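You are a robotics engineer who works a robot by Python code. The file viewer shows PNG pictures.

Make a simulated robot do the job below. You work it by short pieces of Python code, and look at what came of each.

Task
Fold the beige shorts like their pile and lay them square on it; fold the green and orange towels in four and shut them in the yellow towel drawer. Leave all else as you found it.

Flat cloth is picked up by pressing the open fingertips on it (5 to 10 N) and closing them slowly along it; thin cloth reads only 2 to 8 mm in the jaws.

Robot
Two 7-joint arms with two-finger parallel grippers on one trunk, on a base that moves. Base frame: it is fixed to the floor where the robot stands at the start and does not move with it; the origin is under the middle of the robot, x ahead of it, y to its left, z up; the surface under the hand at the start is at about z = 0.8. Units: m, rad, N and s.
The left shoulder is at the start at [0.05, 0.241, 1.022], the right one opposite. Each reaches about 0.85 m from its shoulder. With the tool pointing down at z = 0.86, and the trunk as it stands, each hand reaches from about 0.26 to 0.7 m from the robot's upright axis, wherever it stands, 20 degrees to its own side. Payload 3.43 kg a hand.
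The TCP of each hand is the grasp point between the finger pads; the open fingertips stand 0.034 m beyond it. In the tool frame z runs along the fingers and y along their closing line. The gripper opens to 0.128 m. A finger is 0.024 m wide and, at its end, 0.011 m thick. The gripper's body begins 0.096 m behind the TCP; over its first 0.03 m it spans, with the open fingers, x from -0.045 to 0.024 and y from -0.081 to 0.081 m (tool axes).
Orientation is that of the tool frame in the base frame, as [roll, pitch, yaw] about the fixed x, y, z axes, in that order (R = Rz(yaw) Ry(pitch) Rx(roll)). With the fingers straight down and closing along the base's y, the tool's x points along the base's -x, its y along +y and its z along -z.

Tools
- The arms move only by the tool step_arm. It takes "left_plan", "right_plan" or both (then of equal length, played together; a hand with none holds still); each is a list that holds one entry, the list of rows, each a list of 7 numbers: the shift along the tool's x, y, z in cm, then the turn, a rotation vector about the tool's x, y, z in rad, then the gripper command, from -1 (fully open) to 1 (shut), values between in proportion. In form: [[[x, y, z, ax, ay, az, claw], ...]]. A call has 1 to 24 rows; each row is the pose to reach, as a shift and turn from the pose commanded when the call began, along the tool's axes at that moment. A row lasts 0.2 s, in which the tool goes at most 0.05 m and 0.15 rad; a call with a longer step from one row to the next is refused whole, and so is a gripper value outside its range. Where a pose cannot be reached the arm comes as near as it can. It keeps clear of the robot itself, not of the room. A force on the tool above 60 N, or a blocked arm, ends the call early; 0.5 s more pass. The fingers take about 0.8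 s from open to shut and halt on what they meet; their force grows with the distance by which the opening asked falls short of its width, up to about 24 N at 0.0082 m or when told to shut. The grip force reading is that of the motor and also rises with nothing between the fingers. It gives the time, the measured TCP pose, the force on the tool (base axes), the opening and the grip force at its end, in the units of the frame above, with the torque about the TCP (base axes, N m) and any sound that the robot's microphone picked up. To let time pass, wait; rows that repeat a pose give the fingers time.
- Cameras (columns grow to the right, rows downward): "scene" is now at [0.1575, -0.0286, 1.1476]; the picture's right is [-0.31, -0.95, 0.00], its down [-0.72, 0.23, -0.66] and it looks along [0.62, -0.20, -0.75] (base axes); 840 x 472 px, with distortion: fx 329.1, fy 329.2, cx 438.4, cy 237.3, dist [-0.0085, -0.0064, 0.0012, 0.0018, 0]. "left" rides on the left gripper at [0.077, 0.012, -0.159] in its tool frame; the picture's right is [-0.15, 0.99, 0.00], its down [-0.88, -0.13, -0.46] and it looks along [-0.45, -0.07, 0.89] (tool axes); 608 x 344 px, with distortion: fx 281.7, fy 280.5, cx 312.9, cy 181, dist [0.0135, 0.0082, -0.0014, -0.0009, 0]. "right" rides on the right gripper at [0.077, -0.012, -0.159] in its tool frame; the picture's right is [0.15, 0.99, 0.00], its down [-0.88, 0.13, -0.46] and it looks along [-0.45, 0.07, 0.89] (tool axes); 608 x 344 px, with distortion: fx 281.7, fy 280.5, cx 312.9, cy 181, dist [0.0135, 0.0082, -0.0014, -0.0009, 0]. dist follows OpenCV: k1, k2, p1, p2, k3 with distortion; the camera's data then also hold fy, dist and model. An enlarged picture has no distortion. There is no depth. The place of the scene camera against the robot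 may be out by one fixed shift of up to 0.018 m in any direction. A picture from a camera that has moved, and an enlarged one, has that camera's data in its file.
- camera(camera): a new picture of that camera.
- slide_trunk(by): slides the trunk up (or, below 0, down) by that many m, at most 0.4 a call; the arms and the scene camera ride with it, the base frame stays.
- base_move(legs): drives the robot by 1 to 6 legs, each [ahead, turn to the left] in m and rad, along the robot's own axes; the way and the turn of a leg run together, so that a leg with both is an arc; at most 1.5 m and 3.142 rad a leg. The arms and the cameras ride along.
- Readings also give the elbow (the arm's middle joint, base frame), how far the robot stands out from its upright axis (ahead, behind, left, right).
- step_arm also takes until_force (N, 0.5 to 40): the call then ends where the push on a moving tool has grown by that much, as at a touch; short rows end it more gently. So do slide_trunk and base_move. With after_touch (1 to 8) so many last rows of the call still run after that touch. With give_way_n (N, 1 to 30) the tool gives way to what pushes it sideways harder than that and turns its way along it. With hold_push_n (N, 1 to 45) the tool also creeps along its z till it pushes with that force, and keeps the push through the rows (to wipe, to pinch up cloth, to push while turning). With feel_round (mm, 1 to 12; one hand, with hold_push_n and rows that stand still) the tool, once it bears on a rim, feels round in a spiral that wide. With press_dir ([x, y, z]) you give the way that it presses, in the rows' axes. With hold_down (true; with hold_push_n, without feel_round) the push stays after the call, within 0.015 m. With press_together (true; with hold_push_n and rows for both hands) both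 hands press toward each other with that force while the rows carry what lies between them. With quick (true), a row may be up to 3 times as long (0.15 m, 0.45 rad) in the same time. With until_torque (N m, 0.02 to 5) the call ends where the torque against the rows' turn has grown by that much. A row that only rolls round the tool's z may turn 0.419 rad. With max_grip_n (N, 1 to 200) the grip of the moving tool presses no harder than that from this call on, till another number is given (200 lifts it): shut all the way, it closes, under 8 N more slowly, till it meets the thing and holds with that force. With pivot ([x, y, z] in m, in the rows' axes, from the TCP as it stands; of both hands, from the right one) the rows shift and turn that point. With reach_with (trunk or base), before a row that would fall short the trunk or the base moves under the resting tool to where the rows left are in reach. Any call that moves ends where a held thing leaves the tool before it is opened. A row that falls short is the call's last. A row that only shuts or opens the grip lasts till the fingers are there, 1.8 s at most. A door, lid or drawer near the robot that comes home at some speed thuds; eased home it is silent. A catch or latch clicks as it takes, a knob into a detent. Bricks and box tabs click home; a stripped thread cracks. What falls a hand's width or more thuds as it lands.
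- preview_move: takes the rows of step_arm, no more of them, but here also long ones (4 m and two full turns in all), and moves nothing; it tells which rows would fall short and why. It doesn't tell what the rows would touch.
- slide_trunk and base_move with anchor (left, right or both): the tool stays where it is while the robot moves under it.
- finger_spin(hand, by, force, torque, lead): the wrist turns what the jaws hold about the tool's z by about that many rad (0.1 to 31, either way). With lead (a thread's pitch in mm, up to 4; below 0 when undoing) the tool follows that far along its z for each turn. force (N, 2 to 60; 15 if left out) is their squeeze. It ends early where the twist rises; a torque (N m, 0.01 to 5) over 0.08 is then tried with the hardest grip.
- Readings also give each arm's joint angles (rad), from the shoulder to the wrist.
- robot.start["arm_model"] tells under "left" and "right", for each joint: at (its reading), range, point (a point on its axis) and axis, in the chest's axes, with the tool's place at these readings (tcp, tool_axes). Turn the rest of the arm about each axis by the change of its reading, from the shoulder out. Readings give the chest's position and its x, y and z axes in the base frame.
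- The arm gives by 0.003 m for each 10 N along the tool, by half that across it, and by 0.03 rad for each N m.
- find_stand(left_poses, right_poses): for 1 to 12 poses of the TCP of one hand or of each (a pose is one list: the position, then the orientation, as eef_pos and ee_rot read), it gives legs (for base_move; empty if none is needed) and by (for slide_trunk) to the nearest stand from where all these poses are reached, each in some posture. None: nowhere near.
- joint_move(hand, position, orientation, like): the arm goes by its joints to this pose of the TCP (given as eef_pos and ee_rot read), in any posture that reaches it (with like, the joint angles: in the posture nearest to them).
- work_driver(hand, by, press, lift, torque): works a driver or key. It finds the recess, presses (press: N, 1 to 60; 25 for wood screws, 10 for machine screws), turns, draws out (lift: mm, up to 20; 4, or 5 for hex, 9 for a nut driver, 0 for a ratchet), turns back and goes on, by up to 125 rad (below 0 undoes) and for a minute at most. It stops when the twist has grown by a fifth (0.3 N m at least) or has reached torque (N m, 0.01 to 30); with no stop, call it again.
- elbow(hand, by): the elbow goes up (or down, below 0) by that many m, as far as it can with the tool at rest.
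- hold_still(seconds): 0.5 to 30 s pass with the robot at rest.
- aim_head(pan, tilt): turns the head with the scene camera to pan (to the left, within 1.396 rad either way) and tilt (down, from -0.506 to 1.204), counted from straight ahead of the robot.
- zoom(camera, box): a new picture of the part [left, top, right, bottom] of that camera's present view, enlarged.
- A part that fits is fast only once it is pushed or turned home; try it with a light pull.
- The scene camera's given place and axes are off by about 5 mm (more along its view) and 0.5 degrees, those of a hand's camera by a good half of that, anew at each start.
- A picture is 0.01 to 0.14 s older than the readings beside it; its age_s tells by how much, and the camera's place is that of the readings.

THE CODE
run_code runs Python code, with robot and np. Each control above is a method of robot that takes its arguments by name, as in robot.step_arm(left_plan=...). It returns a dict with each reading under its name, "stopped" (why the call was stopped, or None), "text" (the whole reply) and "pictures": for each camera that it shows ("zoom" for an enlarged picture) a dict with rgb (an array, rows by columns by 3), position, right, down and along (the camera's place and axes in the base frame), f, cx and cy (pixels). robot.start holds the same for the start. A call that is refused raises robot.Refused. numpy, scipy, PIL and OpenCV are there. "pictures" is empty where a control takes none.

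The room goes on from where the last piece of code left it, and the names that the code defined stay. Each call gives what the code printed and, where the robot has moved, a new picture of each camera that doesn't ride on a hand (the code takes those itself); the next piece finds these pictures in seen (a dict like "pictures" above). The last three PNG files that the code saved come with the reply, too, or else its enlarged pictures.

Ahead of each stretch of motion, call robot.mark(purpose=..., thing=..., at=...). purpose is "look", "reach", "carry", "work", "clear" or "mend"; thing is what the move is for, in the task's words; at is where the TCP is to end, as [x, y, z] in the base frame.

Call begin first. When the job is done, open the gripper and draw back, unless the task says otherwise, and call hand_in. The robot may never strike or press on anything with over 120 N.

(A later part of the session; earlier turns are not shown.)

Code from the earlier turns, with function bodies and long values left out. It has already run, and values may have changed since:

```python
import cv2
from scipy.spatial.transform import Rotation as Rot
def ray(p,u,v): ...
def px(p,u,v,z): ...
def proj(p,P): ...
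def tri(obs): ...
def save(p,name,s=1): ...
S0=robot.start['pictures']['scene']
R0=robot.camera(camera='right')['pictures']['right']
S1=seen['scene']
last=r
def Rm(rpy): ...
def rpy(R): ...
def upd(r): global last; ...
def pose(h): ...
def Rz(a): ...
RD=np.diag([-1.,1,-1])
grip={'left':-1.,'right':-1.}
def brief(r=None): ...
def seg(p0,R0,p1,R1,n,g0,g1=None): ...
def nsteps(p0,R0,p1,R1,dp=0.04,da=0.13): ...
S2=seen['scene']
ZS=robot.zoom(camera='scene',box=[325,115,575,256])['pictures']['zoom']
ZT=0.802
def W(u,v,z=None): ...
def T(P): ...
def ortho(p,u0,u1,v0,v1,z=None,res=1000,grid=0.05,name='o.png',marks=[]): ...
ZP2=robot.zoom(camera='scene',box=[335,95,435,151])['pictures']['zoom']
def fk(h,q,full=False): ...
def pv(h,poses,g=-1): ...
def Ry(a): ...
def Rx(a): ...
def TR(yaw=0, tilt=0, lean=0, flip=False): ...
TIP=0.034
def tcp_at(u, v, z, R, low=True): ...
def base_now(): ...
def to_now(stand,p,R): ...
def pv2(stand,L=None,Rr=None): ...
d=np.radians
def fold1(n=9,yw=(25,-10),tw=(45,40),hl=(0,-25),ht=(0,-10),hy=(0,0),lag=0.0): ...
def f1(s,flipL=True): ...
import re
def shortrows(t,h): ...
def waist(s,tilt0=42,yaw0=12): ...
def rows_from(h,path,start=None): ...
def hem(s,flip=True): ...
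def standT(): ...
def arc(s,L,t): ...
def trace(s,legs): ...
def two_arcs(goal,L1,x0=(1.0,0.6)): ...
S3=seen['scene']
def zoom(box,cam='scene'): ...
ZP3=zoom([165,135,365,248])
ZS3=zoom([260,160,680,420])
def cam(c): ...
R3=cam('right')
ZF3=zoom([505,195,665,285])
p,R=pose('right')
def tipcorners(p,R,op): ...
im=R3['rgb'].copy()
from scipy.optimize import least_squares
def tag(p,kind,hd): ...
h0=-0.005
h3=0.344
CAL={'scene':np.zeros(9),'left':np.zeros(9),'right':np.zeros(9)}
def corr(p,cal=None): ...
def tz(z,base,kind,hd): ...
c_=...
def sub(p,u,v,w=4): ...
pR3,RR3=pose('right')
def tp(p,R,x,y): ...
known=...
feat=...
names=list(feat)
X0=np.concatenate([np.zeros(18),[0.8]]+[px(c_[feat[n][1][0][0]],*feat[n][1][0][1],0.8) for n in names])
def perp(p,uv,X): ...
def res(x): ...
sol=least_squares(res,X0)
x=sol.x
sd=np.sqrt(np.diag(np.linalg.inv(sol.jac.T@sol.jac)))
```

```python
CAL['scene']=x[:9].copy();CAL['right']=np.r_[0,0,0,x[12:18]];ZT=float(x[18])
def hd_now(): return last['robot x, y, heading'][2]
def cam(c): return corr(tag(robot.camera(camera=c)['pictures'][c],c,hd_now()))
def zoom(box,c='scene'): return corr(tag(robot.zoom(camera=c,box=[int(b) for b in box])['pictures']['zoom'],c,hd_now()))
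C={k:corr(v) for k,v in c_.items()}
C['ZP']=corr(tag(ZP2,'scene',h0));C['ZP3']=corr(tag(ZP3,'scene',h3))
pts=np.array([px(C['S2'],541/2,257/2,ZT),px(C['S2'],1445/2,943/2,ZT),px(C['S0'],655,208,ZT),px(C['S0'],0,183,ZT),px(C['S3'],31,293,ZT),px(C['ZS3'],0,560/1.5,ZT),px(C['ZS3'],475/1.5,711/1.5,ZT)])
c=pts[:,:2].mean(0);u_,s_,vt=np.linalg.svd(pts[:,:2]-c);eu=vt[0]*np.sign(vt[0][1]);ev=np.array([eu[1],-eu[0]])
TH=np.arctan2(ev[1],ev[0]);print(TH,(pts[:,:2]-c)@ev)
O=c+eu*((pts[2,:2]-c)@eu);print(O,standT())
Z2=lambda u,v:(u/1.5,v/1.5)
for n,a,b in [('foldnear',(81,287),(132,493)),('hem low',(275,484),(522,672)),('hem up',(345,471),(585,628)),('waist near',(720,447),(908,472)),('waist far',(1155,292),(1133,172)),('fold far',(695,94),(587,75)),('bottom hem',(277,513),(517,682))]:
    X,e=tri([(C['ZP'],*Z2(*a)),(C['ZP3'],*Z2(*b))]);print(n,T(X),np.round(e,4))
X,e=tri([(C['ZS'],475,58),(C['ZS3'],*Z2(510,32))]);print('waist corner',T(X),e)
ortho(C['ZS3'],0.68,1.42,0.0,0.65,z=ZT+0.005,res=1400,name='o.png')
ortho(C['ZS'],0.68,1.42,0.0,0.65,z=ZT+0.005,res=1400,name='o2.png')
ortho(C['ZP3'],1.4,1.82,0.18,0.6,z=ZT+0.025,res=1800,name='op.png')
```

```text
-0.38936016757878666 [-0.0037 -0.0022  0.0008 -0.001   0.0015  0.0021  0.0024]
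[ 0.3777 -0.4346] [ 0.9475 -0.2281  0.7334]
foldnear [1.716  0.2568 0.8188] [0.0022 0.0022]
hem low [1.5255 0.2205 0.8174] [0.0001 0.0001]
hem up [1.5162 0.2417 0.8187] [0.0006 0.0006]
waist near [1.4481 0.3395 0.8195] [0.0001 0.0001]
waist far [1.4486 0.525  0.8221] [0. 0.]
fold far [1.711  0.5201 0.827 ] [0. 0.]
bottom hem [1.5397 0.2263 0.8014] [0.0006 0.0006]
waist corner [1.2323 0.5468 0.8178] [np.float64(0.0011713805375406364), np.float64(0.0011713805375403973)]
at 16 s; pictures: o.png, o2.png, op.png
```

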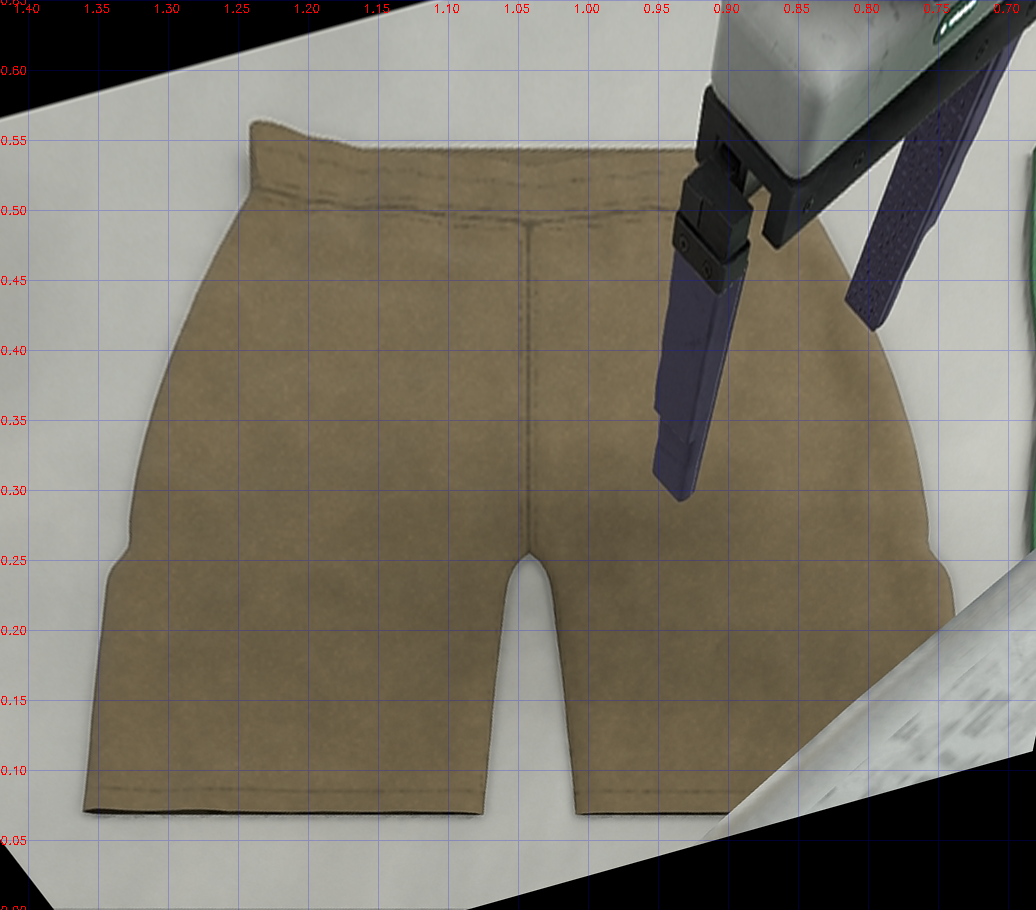

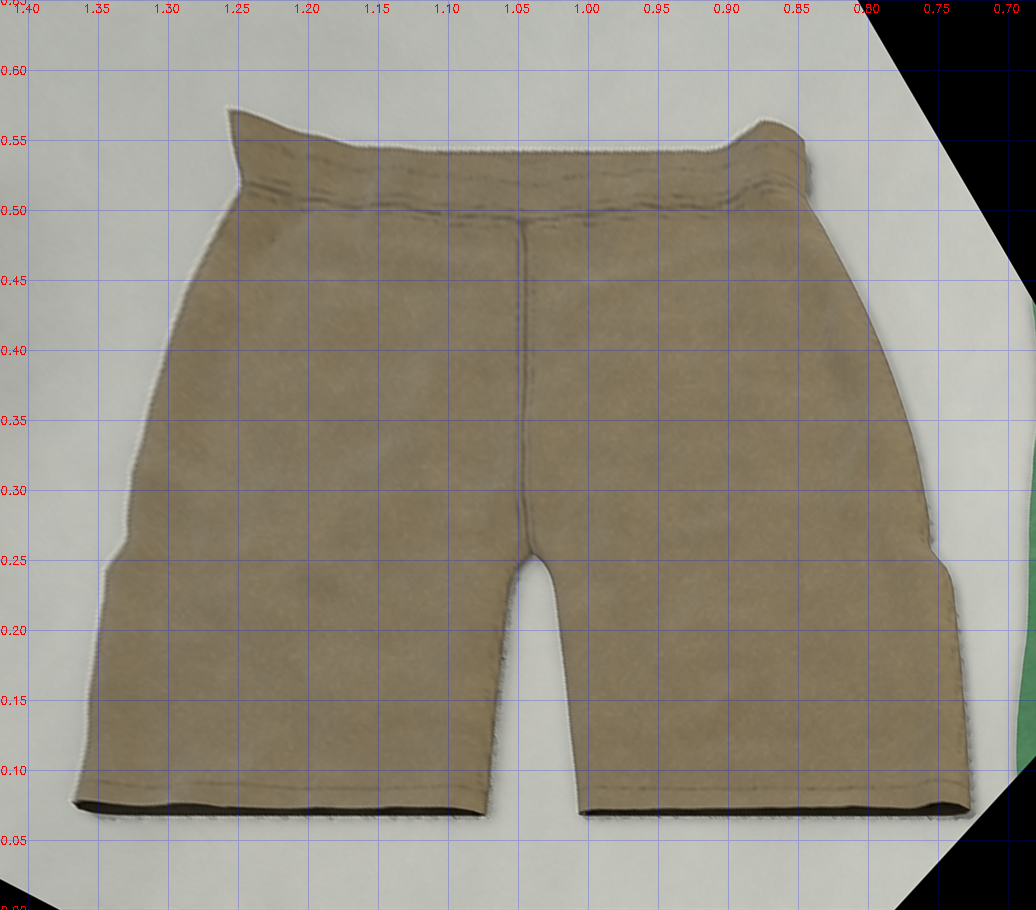

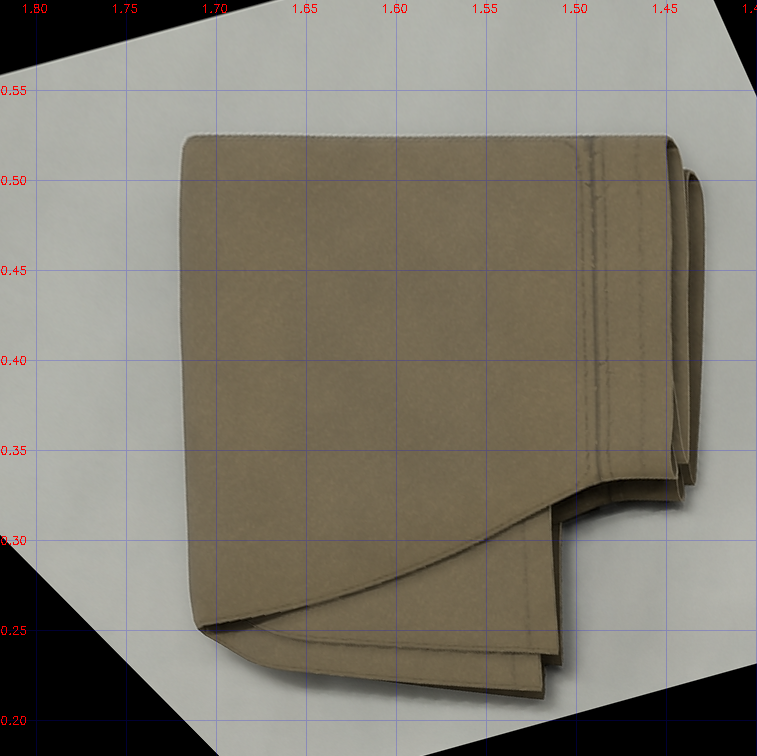

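```python
UC=1.042
def G(op): return float(np.clip(1-2*op/0.128,-1,1))
def waist(s,tilt0=40,yaw0=12):
    a=np.pi*s
    R=TR(d(yaw0*(1-s)),d(tilt0-(tilt0-22)*s),d(20*max(0,2*s-1)))
    return (tcp_at(UC+0.004*s+0.145*np.cos(a),0.515,ZT+0.004+0.014*s+0.105*np.sin(a),R),R)
def hem(s):
    a=np.pi*s
    R=TR(0,0,d(np.interp(s,[0,0.53,0.75,1],[0,-15,0,18])),flip=True)
    return (tcp_at(UC+0.004*s+0.265*np.cos(a),0.092+0.035*np.sin(a)**2,ZT+0.004+0.014*s+0.15*np.sin(a),R),R)
st=standT()
pre=[(W(1.3,0.0,1.0),TR(d(90+45)))]
for dz in [0,-0.04]:
  for t0 in [35,40]:
    A=(*st,dz);B=(st[0],st[1],d(-15),dz);sm=0.54
    ss=np.linspace(0,1,8);w0=waist(0,t0);w0=(w0[0]+W(0.025,0,0)-W(0,0,0),w0[1])
    print(dz,t0,'A',pv2(A,pre+[hem(s*sm) for s in ss],[w0]+[waist(s,t0) for s in ss])[:500])
  ss=np.linspace(sm,1,6)
  print('B',pv2(B,[(W(1.15,0.15,1.0),TR(d(90)))]+[hem(s) for s in ss],[(W(0.45,0.1,1.0),TR(d(-18)))]*7)[:500])
```

```text
0 35 A every row is in reach
0 40 A every row is in reach
B every row is in reach
-0.04 35 A every row is in reach
-0.04 40 A every row is in reach
B every row is in reach
at 16 s; pictures: scene
```

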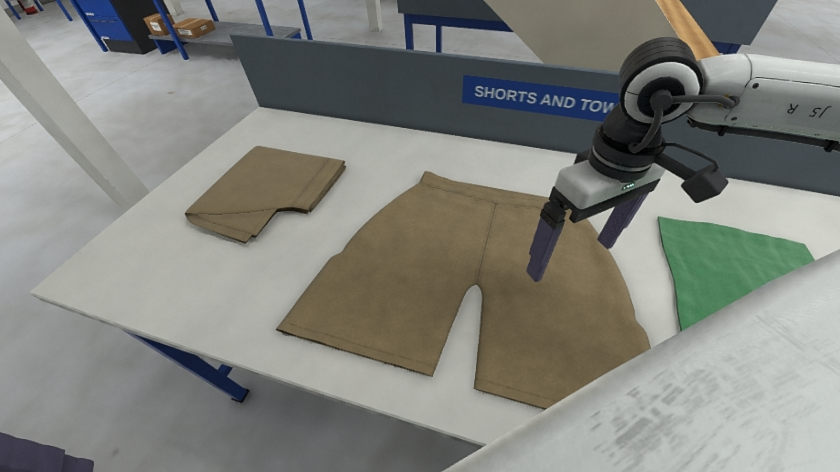

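```python
from scipy.interpolate import PchipInterpolator
from scipy.spatial.transform import Slerp
CMD={}
def chest():
    return np.array(last['chest position'],float),Rz(last['robot x, y, heading'][2])
def cmd(h):
    p,R=pose(h)
    if h in CMD:
        c,Q=chest();pc,Rc=c+Q@CMD[h][0],Q@CMD[h][1]
        if np.linalg.norm(pc-p)<0.004 and Rot.from_matrix(Rc.T@R).magnitude()<0.04: return pc,Rc
    return p,R
def setcmd(h,p,R):
    c,Q=chest();CMD[h]=(Q.T@(np.array(p)-c),Q.T@R)
def curve(h,way):
    p0,R0=cmd(h);way=[(p0,R0,grip[h])]+[(np.array(w[0],float),w[1],w[2] if len(w)>2 else None) for w in way]
    gs=[];
    for w in way: gs.append(gs[-1] if w[2] is None else w[2])
    return way,gs
def plan(ways,dp=0.04,da=0.13,ease=True,nmin=1):
    cs={h:curve(h,w) for h,w in ways.items()}
    K=len(next(iter(cs.values()))[0]);assert all(len(c[0])==K for c in cs.values())
    dur=[max(1e-3,max(max(np.linalg.norm(c[0][i+1][0]-c[0][i][0])/dp,Rot.from_matrix(c[0][i][1].T@c[0][i+1][1]).magnitude()/da,abs(c[1][i+1]-c[1][i])/0.5) for c in cs.values())) for i in range(K-1)]
    ts=np.r_[0,np.cumsum(dur)];n=max(nmin,int(np.ceil(ts[-1])))
    while True:
        s=np.arange(0,n+1)/n
        if ease and n>=4: s=s-0.35*np.sin(2*np.pi*s)/(2*np.pi)
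        tt=np.clip(s*ts[-1],0,ts[-1]);out={};ok=True
        for h,(w,gs) in cs.items():
            P=PchipInterpolator(ts,np.array([a[0] for a in w]))(tt) if K>2 else w[0][0]+np.outer(tt/ts[-1],w[1][0]-w[0][0])
            Rs=Slerp(ts,Rot.from_matrix(np.array([a[1] for a in w])))(tt);g=np.interp(tt,ts,gs)
            if np.linalg.norm(np.diff(P,axis=0),axis=1).max()>0.047 or (Rs[:-1].inv()*Rs[1:]).magnitude().max()>0.143: ok=False
            out[h]=[(P[i],Rs[i].as_matrix(),float(g[i])) for i in range(1,n+1)]
        if ok: return out
        n+=1
def check(pl):
    n=len(next(iter(pl.values())));idx=sorted(set(np.linspace(0,n-1,min(n,24)).round().astype(int)))
    return robot.preview_move(**{h+'_plan':[rows_from(h,[P[i] for i in idx],cmd(h))] for h,P in pl.items()})['text']
def run(pl,**kw):
    n=len(next(iter(pl.values())));k=int(np.ceil(n/24));b=np.linspace(0,n,k+1).round().astype(int)
    for i in range(k):
        r=upd(robot.step_arm(**{h+'_plan':[rows_from(h,P[b[i]:b[i+1]],cmd(h))] for h,P in pl.items()},**kw))
        for h,P in pl.items():
            e=P[b[i+1]-1];grip[h]=e[2]
            if r['stopped'] or 'hold_push_n' in kw or 'give_way_n' in kw: CMD.pop(h,None)
            else: setcmd(h,e[0],e[1])
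        extra=[l for l in r['text'].split('\n') if not re.match(r'(t:|left_|right_|trunk travel|robot x|stands out|chest|head pan|left joints|right joints)',l)]
        if extra: print('NOTE',extra)
        if r['stopped']: print('STOPPED',r['stopped']);break
    return r
def go(left=None,right=None,dp=0.04,da=0.13,ease=True,nmin=1,force=False,dry=False,**kw):
    pl=plan({h:w for h,w in(('left',left),('right',right)) if w is not None},dp,da,ease,nmin)
    t=check(pl)
    if dry: print(len(next(iter(pl.values()))),'rows:',t);return
    if 'every row' not in t:
        print('PREVIEW',t)
        if not force: raise RuntimeError('not in reach')
    return run(pl,**kw)
def tips(h):
    p,R=pose(h);return T(p+R[:,2]*TIP-R[:,0]*0.012*np.clip(R[2,0]/0.15,-1,1))
def st_():
    print('t',last['t'],'stand',standT(),'chest z',last['chest position'][2])
    for h in('left','right'): print(' ',h,'tip',tips(h),'F',last[h+'_ft_force'],'open',last[h+'_opening'],'ff',last[h+'_finger_force'],'q',last[h+'_joint angles'])
def mark(purpose,thing,p): robot.mark(purpose=purpose,thing=thing,at=[float(a) for a in p])
def at(u,v,dz,R,g=None): return (tcp_at(u,v,ZT+dz,R),R,g)
RL=TR(0,flip=True);RW=TR(d(12),d(35))
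pl_,_=pose('left');pr_,_=pose('right')
Lw=[at(1.375,-0.05,0.125,TR(d(120))),at(1.33,0.092,0.03,RL,G(0.045))]
Rw=[at(1.10,0.40,0.12,TR(d(25),d(20))),at(1.21,0.515,0.035,RW,G(0.045))]
mark('reach','beige shorts',Lw[-1][0])
go(Lw,Rw);st_()
L4=cam('left');R4=cam('right');save(L4,'l.png',1.5);save(R4,'r.png',1.5)
```

```text
t 21.4 stand [ 0.9478 -0.2277  0.7334] chest z 1.2216
  left tip [1.3302 0.0927 0.8283] F [0.9, -0.8, 0.4] open 0.0452 ff 0.0 q [1.45, 0.328, -1.792, 1.414, -1.644, 1.295, 0.379]
  right tip [1.2099 0.5149 0.8332] F [-3.6, -1.0, 1.2] open 0.0452 ff 0.0 q [1.312, 0.377, -1.627, 0.82, -2.239, 1.016, -1.915]
at 21 s; pictures: scene, l.png, r.png
```

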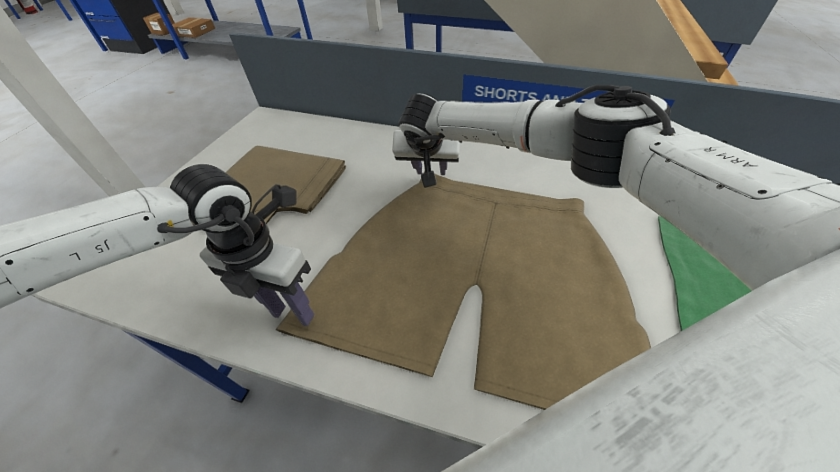

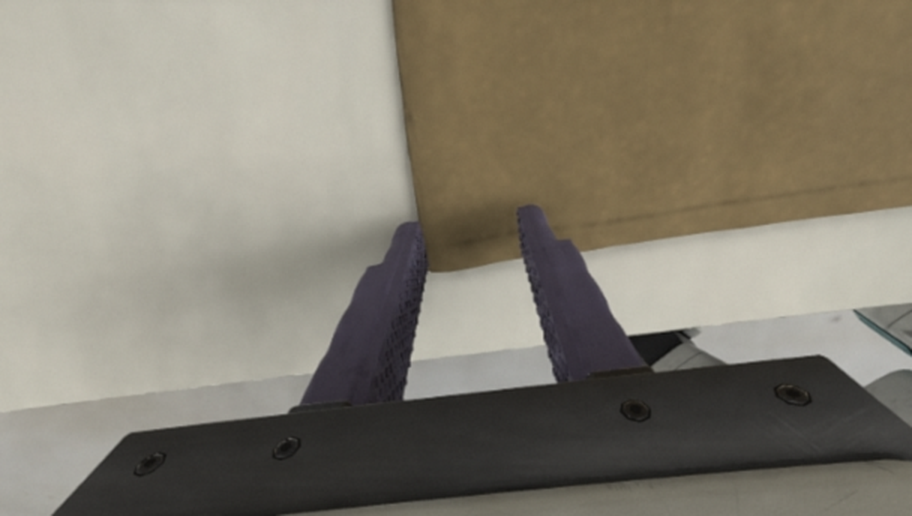

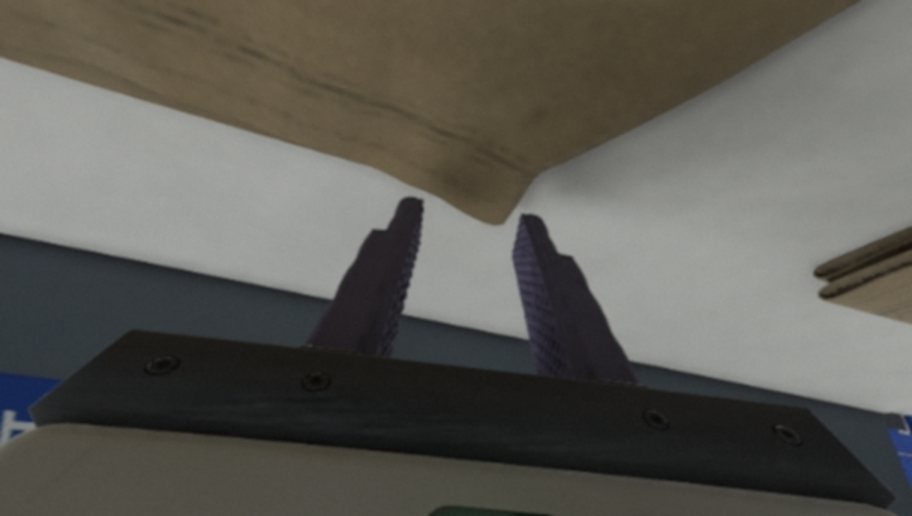

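```python
print('hem corner',T(px(L4,432/1.5,270/1.5,ZT+0.005)),'edge',T(px(L4,415/1.5,180/1.5,ZT+0.004)),'table edge',T(px(L4,200/1.5,385/1.5,ZT)),T(px(L4,800/1.5,312/1.5,ZT)))
print('waist',tri([(R4,500/1.5,224/1.5),(C['ZS3'],*Z2(510,32)),(C['ZS'],475,58)]))
X,e=tri([(R4,535/1.5,174/1.5),(C['ZS3'],*Z2(494,63)),(C['ZS'],450,74)]);print(T(X),e)
X,e=tri([(R4,500/1.5,224/1.5),(C['ZS3'],*Z2(510,32)),(C['ZS'],475,58)]);print(T(X),e)
```

```text
hem corner [1.3567 0.0641 0.8042] edge [1.3559 0.117  0.8032] table edge [ 1.5291 -0.0019  0.7992] [ 1.1376 -0.0007  0.7992]
waist (array([1.3538, 0.4994, 0.8162]), [np.float64(0.002009155039083177), np.float64(0.0015630190386837107), np.float64(0.0018134356627398799)])
[1.2386 0.5116 0.8068] [np.float64(0.001348403256648671), np.float64(0.0009830019209937735), np.float64(0.0008579997950668348)]
[1.2346 0.5485 0.8162] [np.float64(0.002009155039083177), np.float64(0.0015630190386837107), np.float64(0.0018134356627398799)]
at 21 s; pictures: none, as the robot has not moved
```

```python
mark('reach','beige shorts',at(1.328,0.09,0.004,RL)[0])
go([at(1.328,0.089,0.009,RL)],[at(1.211,0.517,0.014,RW)],dp=0.012)
def pinch(hands,shift={},push=7,nwait=4,nclose=8,pdir=None):
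    pl={}
    for h in hands:
        p,R=cmd(h);g0=grip[h];sh=np.array(shift.get(h,np.zeros(3)),float)
        pl[h]=[(p,R,g0)]*nwait+[(p+sh*max(0,(i-1))/nclose,R,g0+(1-g0)*min(1,i/nclose)) for i in range(1,nclose+2)]+[(p+sh,R,1.0)]*2
    kw={'hold_push_n':push}
    if pdir is not None: kw['press_dir']=[float(a) for a in cmd(hands[0])[1].T@np.array(pdir,float)]
    return run(pl,**kw)
EU=np.r_[eu,0];EV=np.r_[ev,0];EZ=np.array([0,0,1.])
mark('work','beige shorts',at(1.308,0.09,0.002,RL)[0])
pinch(['left'],{'left':-0.018*EU});st_()
L5=cam('left');save(L5,'l.png',1.5);save(zoom([230,260,370,360]),'z.png')
```

```text
t 25.8 stand [ 0.9478 -0.2277  0.7334] chest z 1.2216
  left tip [1.3121 0.0907 0.803 ] F [2.3, 0.5, 7.2] open 0.0076 ff 7.4 q [1.405, 0.297, -1.815, 1.419, -1.691, 1.26, 0.428]
  right tip [1.2111 0.5171 0.813 ] F [-3.6, 0.1, 0.5] open 0.0452 ff 0.1 q [1.278, 0.337, -1.63, 0.735, -2.239, 0.963, -1.932]
at 26 s; pictures: scene, l.png, z.png
```

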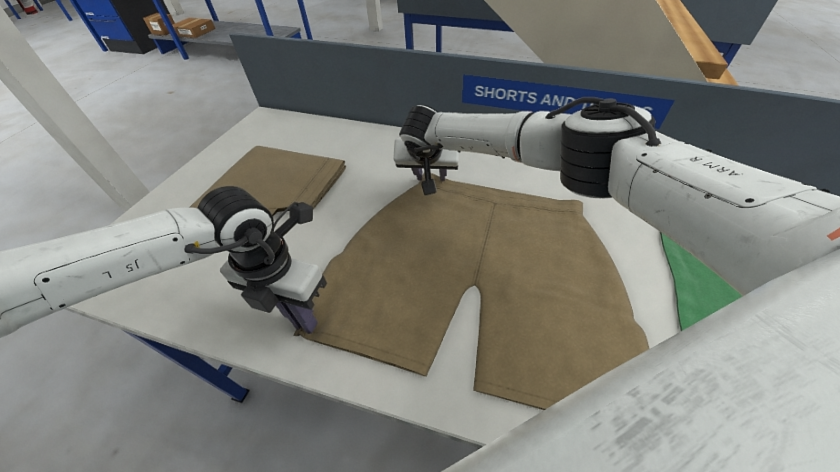

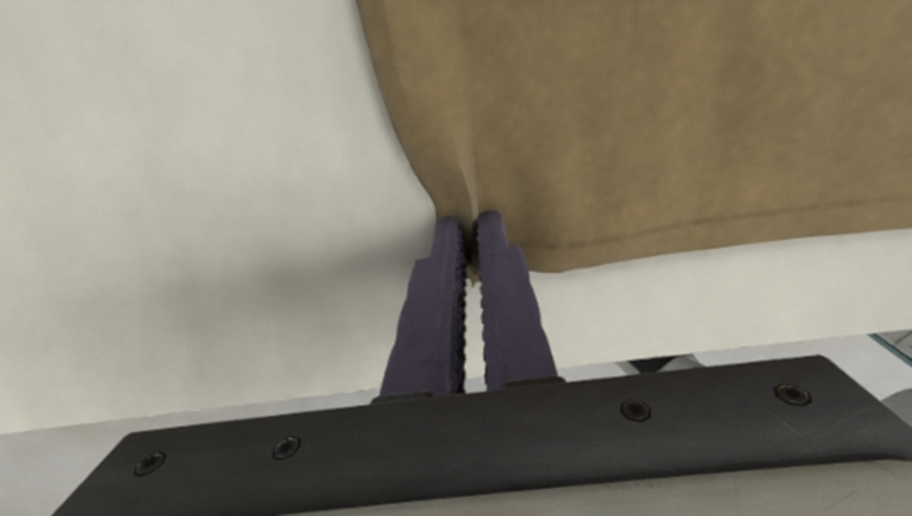

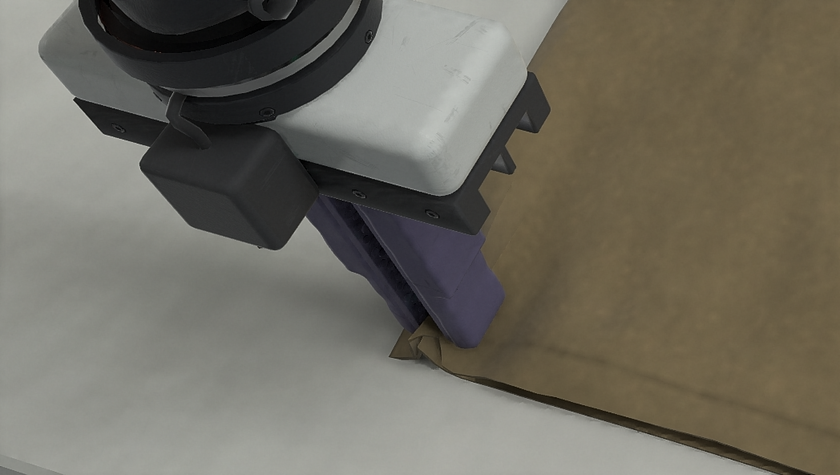

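```python
mark('work','beige shorts',at(1.19,0.517,0.002,RW)[0])
pinch(['right'],{'right':-0.02*EU},nwait=6,pdir=[0,0,-1]);st_()
R5=cam('right');save(R5,'r.png',1.5);save(zoom([380,140,480,210]),'z.png')
```

```text
t 30.0 stand [ 0.9478 -0.2277  0.7334] chest z 1.2216
  left tip [1.3115 0.0906 0.803 ] F [2.6, -0.2, 6.6] open 0.0076 ff 7.7 q [1.405, 0.297, -1.815, 1.419, -1.691, 1.258, 0.428]
  right tip [1.1932 0.5164 0.803 ] F [-3.1, 2.6, 6.5] open 0.0079 ff 9.1 q [1.262, 0.407, -1.646, 0.831, -2.267, 0.953, -1.883]
at 30 s; pictures: scene, r.png, z.png
```

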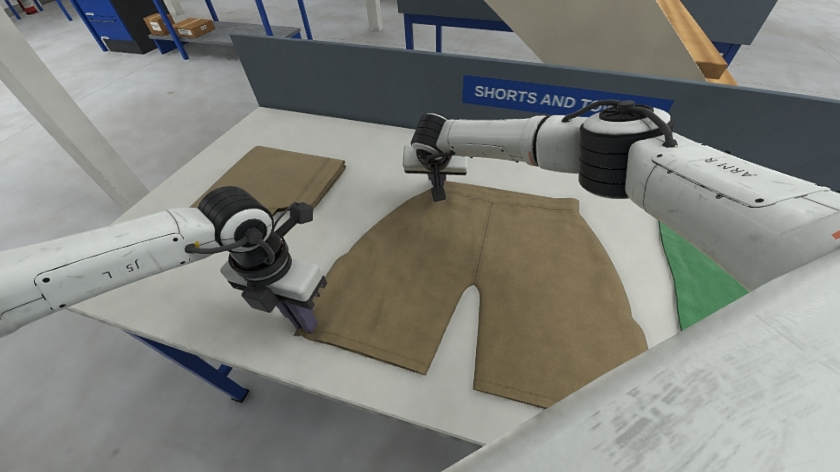

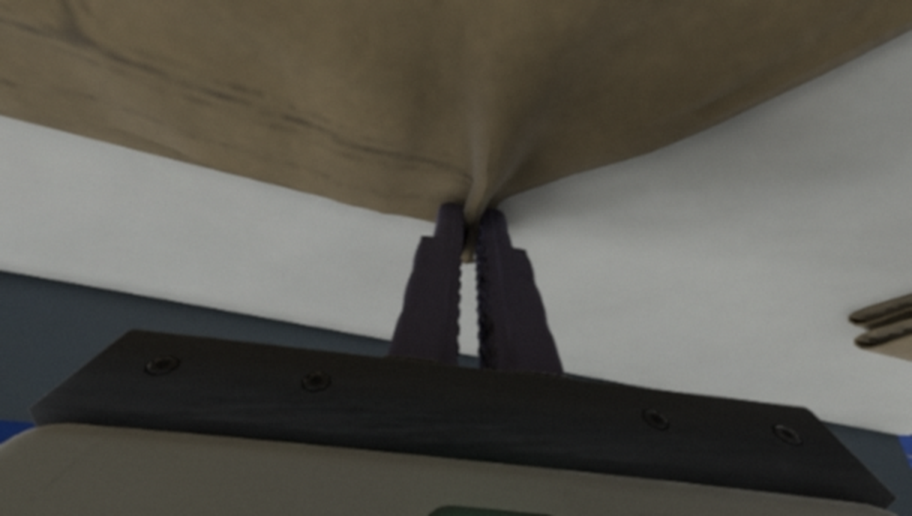

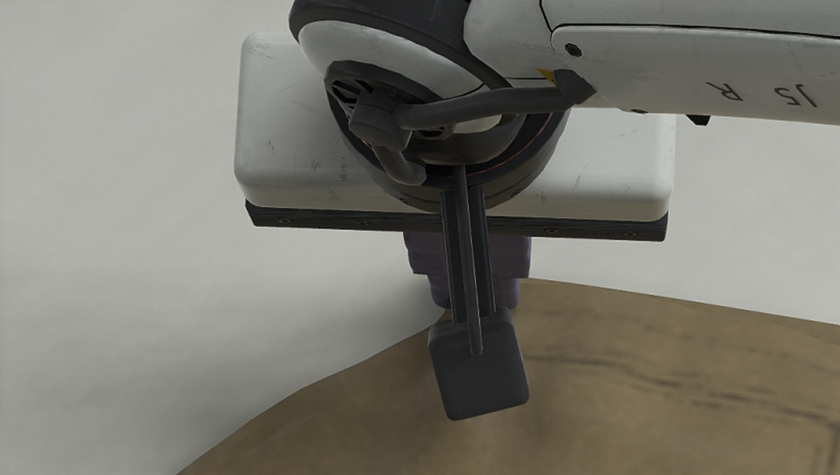

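```python
S5=cam('scene');print('seam',T(px(S5,491,203,ZT+0.005)),'crotch',T(px(S5,473,284,ZT+0.004)),'right waist',T(px(S5,579,200,ZT+0.015)),T(px(C['S3'],495,203,ZT+0.005)),T(px(C['S3'],476,284,ZT+0.004)))
def waist(s):
    a=np.pi*s
    R=TR(d(12*(1-s)),d(35-13*s),d(20*max(0,2*s-1)))
    return (tcp_at(1.049+0.003*s+0.144*np.cos(a),0.516,ZT+0.004+0.014*s+0.11*np.sin(a),R),R,1.0)
def hem(s):
    a=np.pi*s
    R=TR(0,0,d(np.interp(s,[0,0.54,0.75,1],[0,-15,0,18])),flip=True)
    return (tcp_at(1.047+0.003*s+0.264*np.cos(a),0.09+0.035*np.sin(a)**2,ZT+0.004+0.014*s+0.165*np.sin(a),R),R,1.0)
sw=[0.1,0.22,0.36,0.52,0.68];sh=[0.08,0.17,0.27,0.37,0.46]
for a,b in zip(sw,sh):
    pw,ph=waist(a),hem(b);print(T(pw[0]+pw[1][:,2]*TIP),T(ph[0]+ph[1][:,2]*TIP),np.linalg.norm(pw[0]+pw[1][:,2]*TIP-ph[0]-ph[1][:,2]*TIP))
mark('work','beige shorts',waist(0.68)[0])
go([hem(s) for s in sh],[waist(s) for s in sw],dp=0.022);st_()
save(cam('left'),'l.png',1.5);save(cam('right'),'r.png',1.5)
```

```text
seam [1.0538 0.4875 0.8042] crotch [1.0487 0.2555 0.8032] right waist [0.8569 0.5416 0.8142] [1.0445 0.4901 0.8042] [1.043  0.2571 0.8032]
[1.1881 0.5258 0.8452] [1.3029 0.0922 0.8453] 0.44858636252245876
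[1.1623 0.526  0.8827] [1.2747 0.0991 0.8895] 0.44157618092121725
[1.1128 0.5263 0.9138] [1.2224 0.1097 0.9307] 0.43108620213974475
[1.0425 0.5265 0.9259] [1.153  0.1195 0.9598] 0.4231250633620323
[0.9739 0.5268 0.9108] [1.0815 0.1245 0.9733] 0.42112439487368675
t 35.2 stand [ 0.9478 -0.2277  0.7334] chest z 1.2216
  left tip [1.0804 0.125  0.9703] F [1.8, 0.0, -0.1] open 0.0067 ff 5.1 q [1.593, -0.04, -1.557, 1.492, -1.393, 1.428, 0.792]
  right tip [0.9721 0.5165 0.9023] F [-3.5, 0.0, 0.4] open 0.0077 ff 8.1 q [1.374, 1.19, -1.543, 1.553, -2.016, 1.094, -1.958]
at 35 s; pictures: scene, l.png, r.png
```

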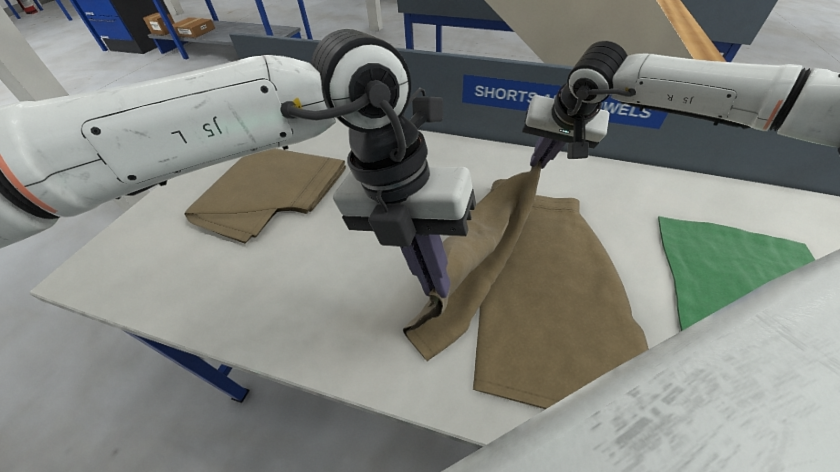

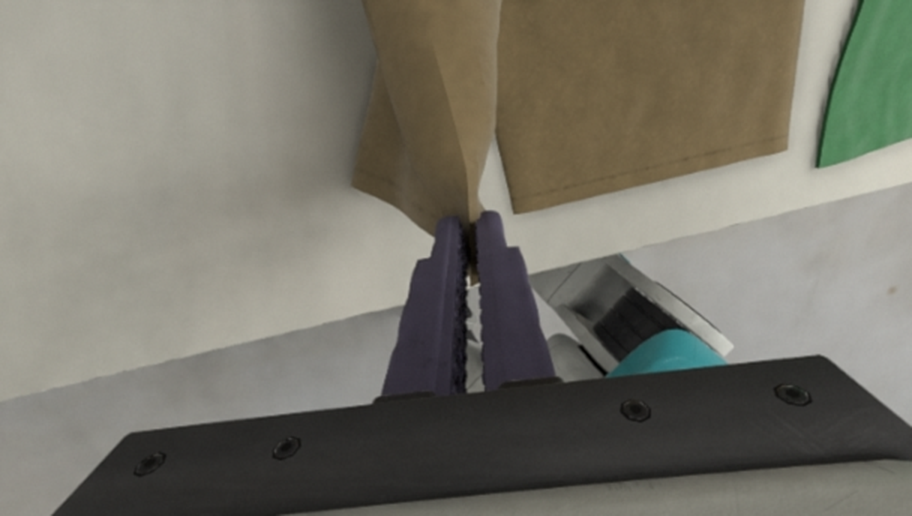

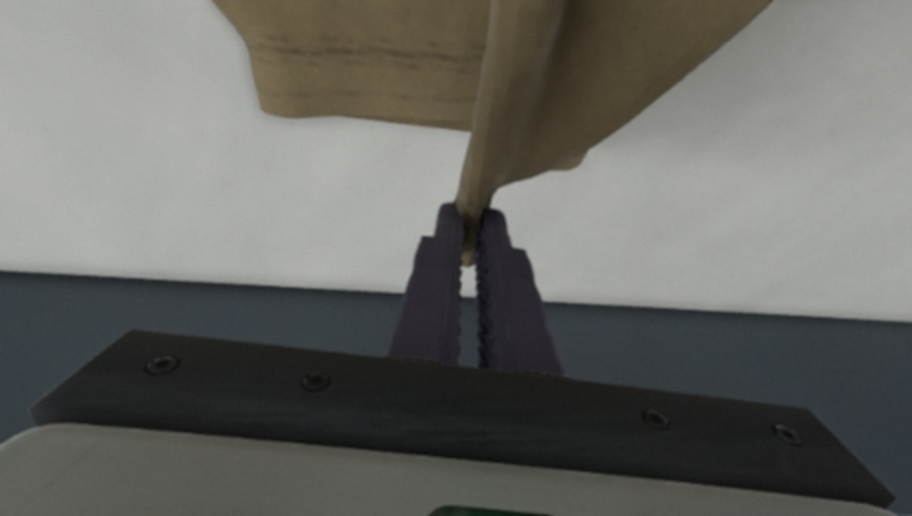

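```python
R6=cam('right');L6=cam('left')
print('waist corner',T(px(R6,262/1.5,112/1.5,ZT+0.012)),T(px(R6,245/1.5,42/1.5,ZT+0.006)),'hem corner',T(px(L6,787/1.5,151/1.5,ZT+0.005)),T(px(L6,514/1.5,213/1.5,ZT+0.003)))
for uv in [(620,254),(733,348),(535,275)]:
    for z in (0.15,0.25): 
        P=px(L6,uv[0]/1.5,uv[1]/1.5,z);b,h=base_now();print(uv,z,(Rz(-h)@(P-b))[:2])
mark('work','beige shorts',waist(1.0)[0])
e=waist(1.0);e=(e[0]-0.005*EU+0.002*EZ,e[1],1.0)
go([hem(0.5),hem(0.54)],[waist(0.84),e],dp=0.02);st_()
save(cam('right'),'r.png',1.5);save(zoom([430,130,680,370]),'z.png',1.3)
```

```text
waist corner [0.8565 0.5476 0.8112] [0.8541 0.51   0.8052] hem corner [0.7227 0.0696 0.8042] [1.0092 0.0676 0.8022]
(620, 254) 0.15 [-0.3972 -0.225 ]
(620, 254) 0.25 [-0.3154 -0.219 ]
(733, 348) 0.15 [-1.0535 -0.231 ]
(733, 348) 0.25 [-0.9067 -0.2244]
(535, 275) 0.15 [-0.2228 -0.0293]
(535, 275) 0.25 [-0.1582 -0.0427]
t 38.5 stand [ 0.9478 -0.2277  0.7334] chest z 1.2216
  left tip [1.015  0.1252 0.9719] F [1.6, -0.9, -1.1] open 0.0065 ff 5.0 q [1.583, -0.169, -1.548, 1.457, -1.389, 1.389, 0.885]
  right tip [0.9009 0.5159 0.8163] F [-2.4, 1.6, 1.0] open 0.0077 ff 9.2 q [1.131, 1.36, -1.576, 1.45, -1.73, 0.625, -2.159]
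at 39 s; pictures: scene, r.png, z.png
```

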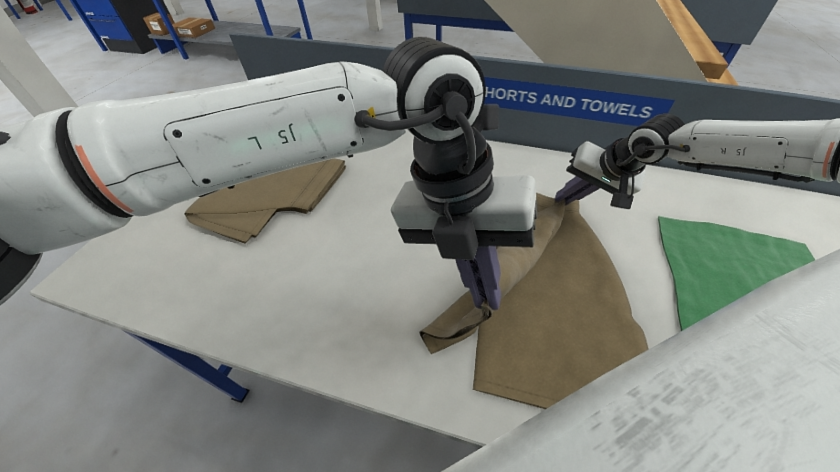

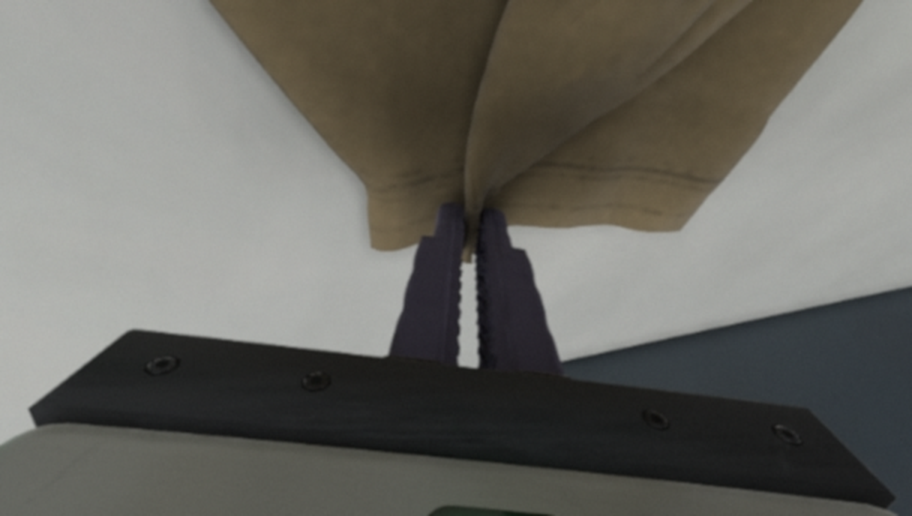

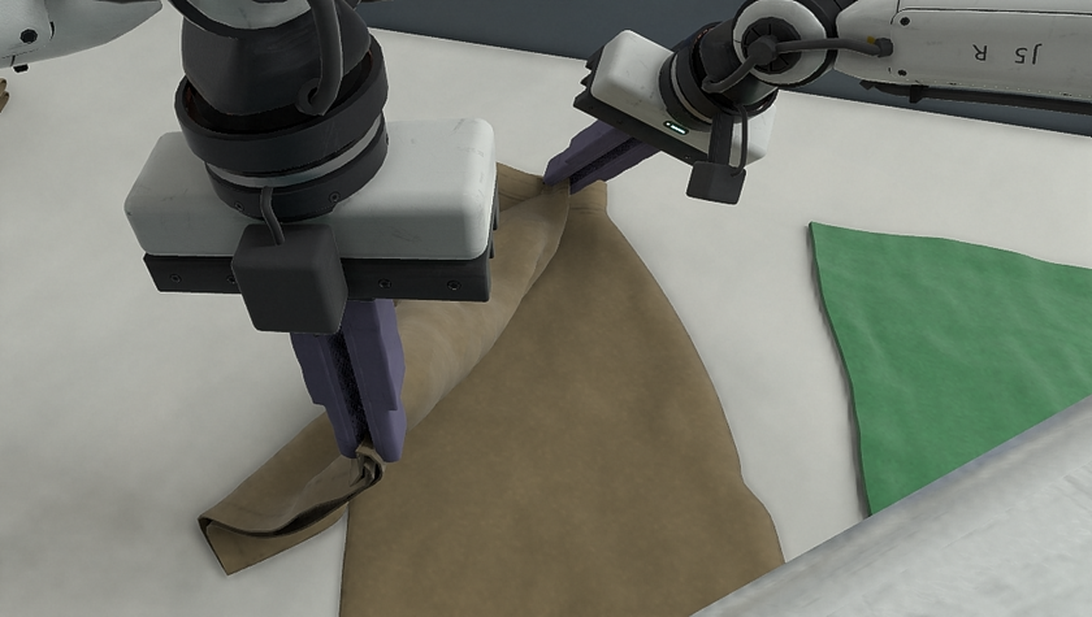

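```python
R1=TR(0,d(22),d(8))
mark('clear','beige shorts',at(0.865,0.516,0.03,R1)[0])
go(right=[at(0.865,0.516,0.028,R1,G(0.07))],dp=0.012,nmin=5);st_()
save(cam('right'),'r.png',1.5);save(zoom([500,150,660,290]),'z.png')
```

```text
t 40.1 stand [ 0.9478 -0.2277  0.7334] chest z 1.2216
  left tip [1.015  0.1251 0.9718] F [1.5, -0.9, -1.1] open 0.0065 ff 5.3 q [1.583, -0.169, -1.548, 1.457, -1.389, 1.389, 0.885]
  right tip [0.8633 0.516  0.8244] F [-1.9, -0.1, 1.3] open 0.07 ff 0.1 q [1.189, 1.361, -1.574, 1.482, -1.89, 0.85, -2.103]
at 40 s; pictures: scene, r.png, z.png
```

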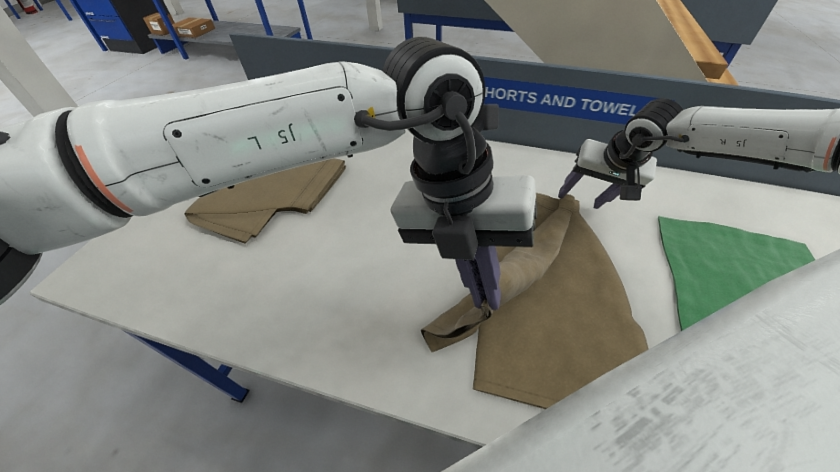

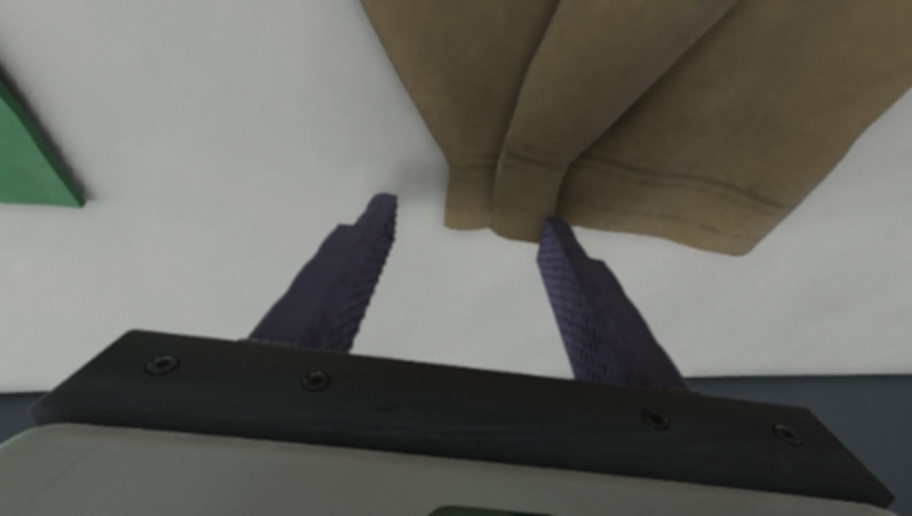

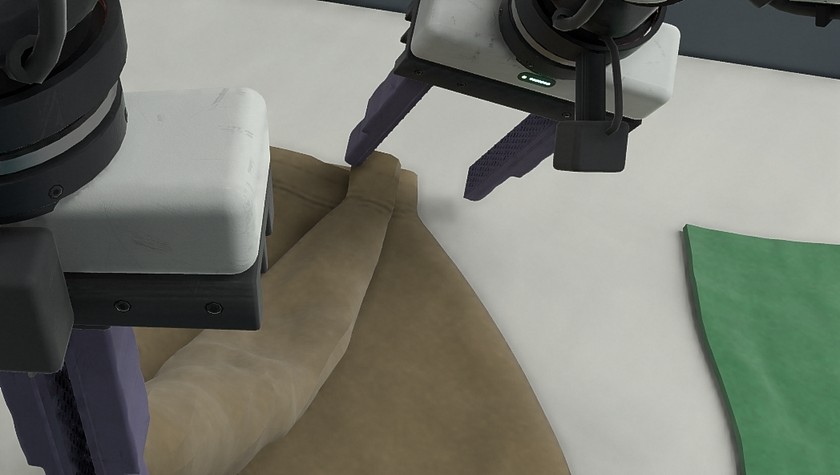

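```python
R7=cam('right');Z7=zoom([500,150,660,290]);S7=cam('scene');L7=cam('left')
def tt(*obs):
    X,e=tri(obs);print(T(X)-[0,0,ZT],np.round(e,4));return T(X)
tt((R7,563/1.5,170/1.5),(Z7,346,199));tt((R7,503/1.5,148/1.5),(Z7,395,210));tt((R7,492/1.5,230/1.5),(Z7,400,160));tt((R7,445/1.5,226/1.5),(Z7,416,173))
def curve_tri(pa,A,pb,B):
    B=np.array(B,float);Bd=np.concatenate([np.linspace(B[i],B[i+1],40) for i in range(len(B)-1)])
    for a in A:
        c=[tri([(pa,*a),(pb,*b)]) for b in Bd];i=int(np.argmin([k[1][0] for k in c]));print(T(c[i][0])-[0,0,ZT],round(c[i][1][0],4))
curve_tri(R7,[(600/1.5,135/1.5),(660/1.5,75/1.5),(735/1.5,0)],Z7,[(346,199),(300,238),(268,270),(200,335),(148,380)])
save(L7,'l.png',1.5)
```

```text
[0.9033 0.498  0.0179] [0.0014 0.0014]
[0.8726 0.4867 0.0237] [0.0006 0.0006]
[0.8731 0.5249 0.0342] [0.0006 0.0006]
[0.8541 0.5497 0.0057] [0. 0.]
[0.912  0.4769 0.0236] 0.0001
[0.9289 0.4529 0.0183] 0.0001
[0.9429 0.4263 0.0181] 0.0
at 40 s; pictures: l.png
```

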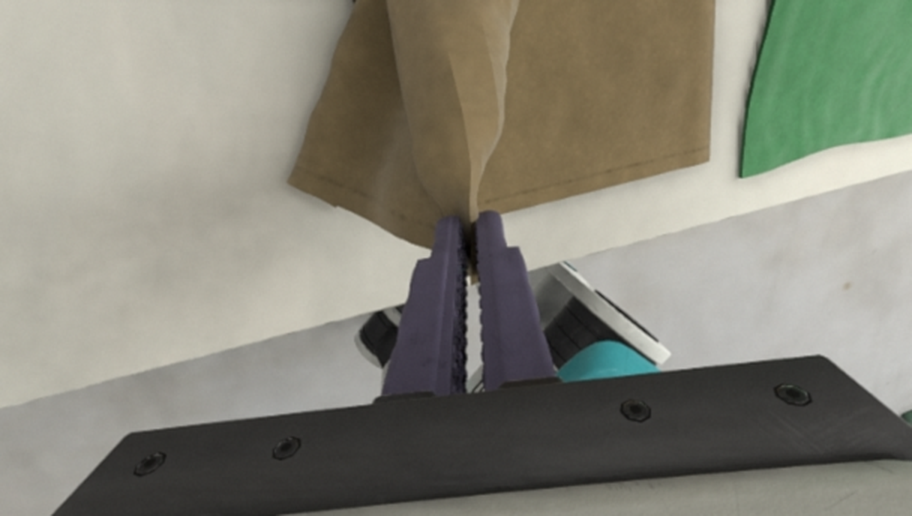

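```python
for uv in [(740,254),(793,207),(855,140),(911,85)]: print(T(px(R7,uv[0]/1.5,uv[1]/1.5,ZT+0.012)))
a=zoom([240,0,540,170],'right');b=zoom([180,0,420,170],'left');c=zoom([520,175,600,265])
save(a,'a.png',1.5);save(b,'b.png',1.5);save(c,'c.png',1.5)
```

```text
[1.0406 0.5592 0.8112]
[1.0463 0.52   0.8112]
[1.0451 0.4779 0.8112]
[1.0464 0.4515 0.8112]
at 40 s; pictures: a.png, b.png, c.png
```

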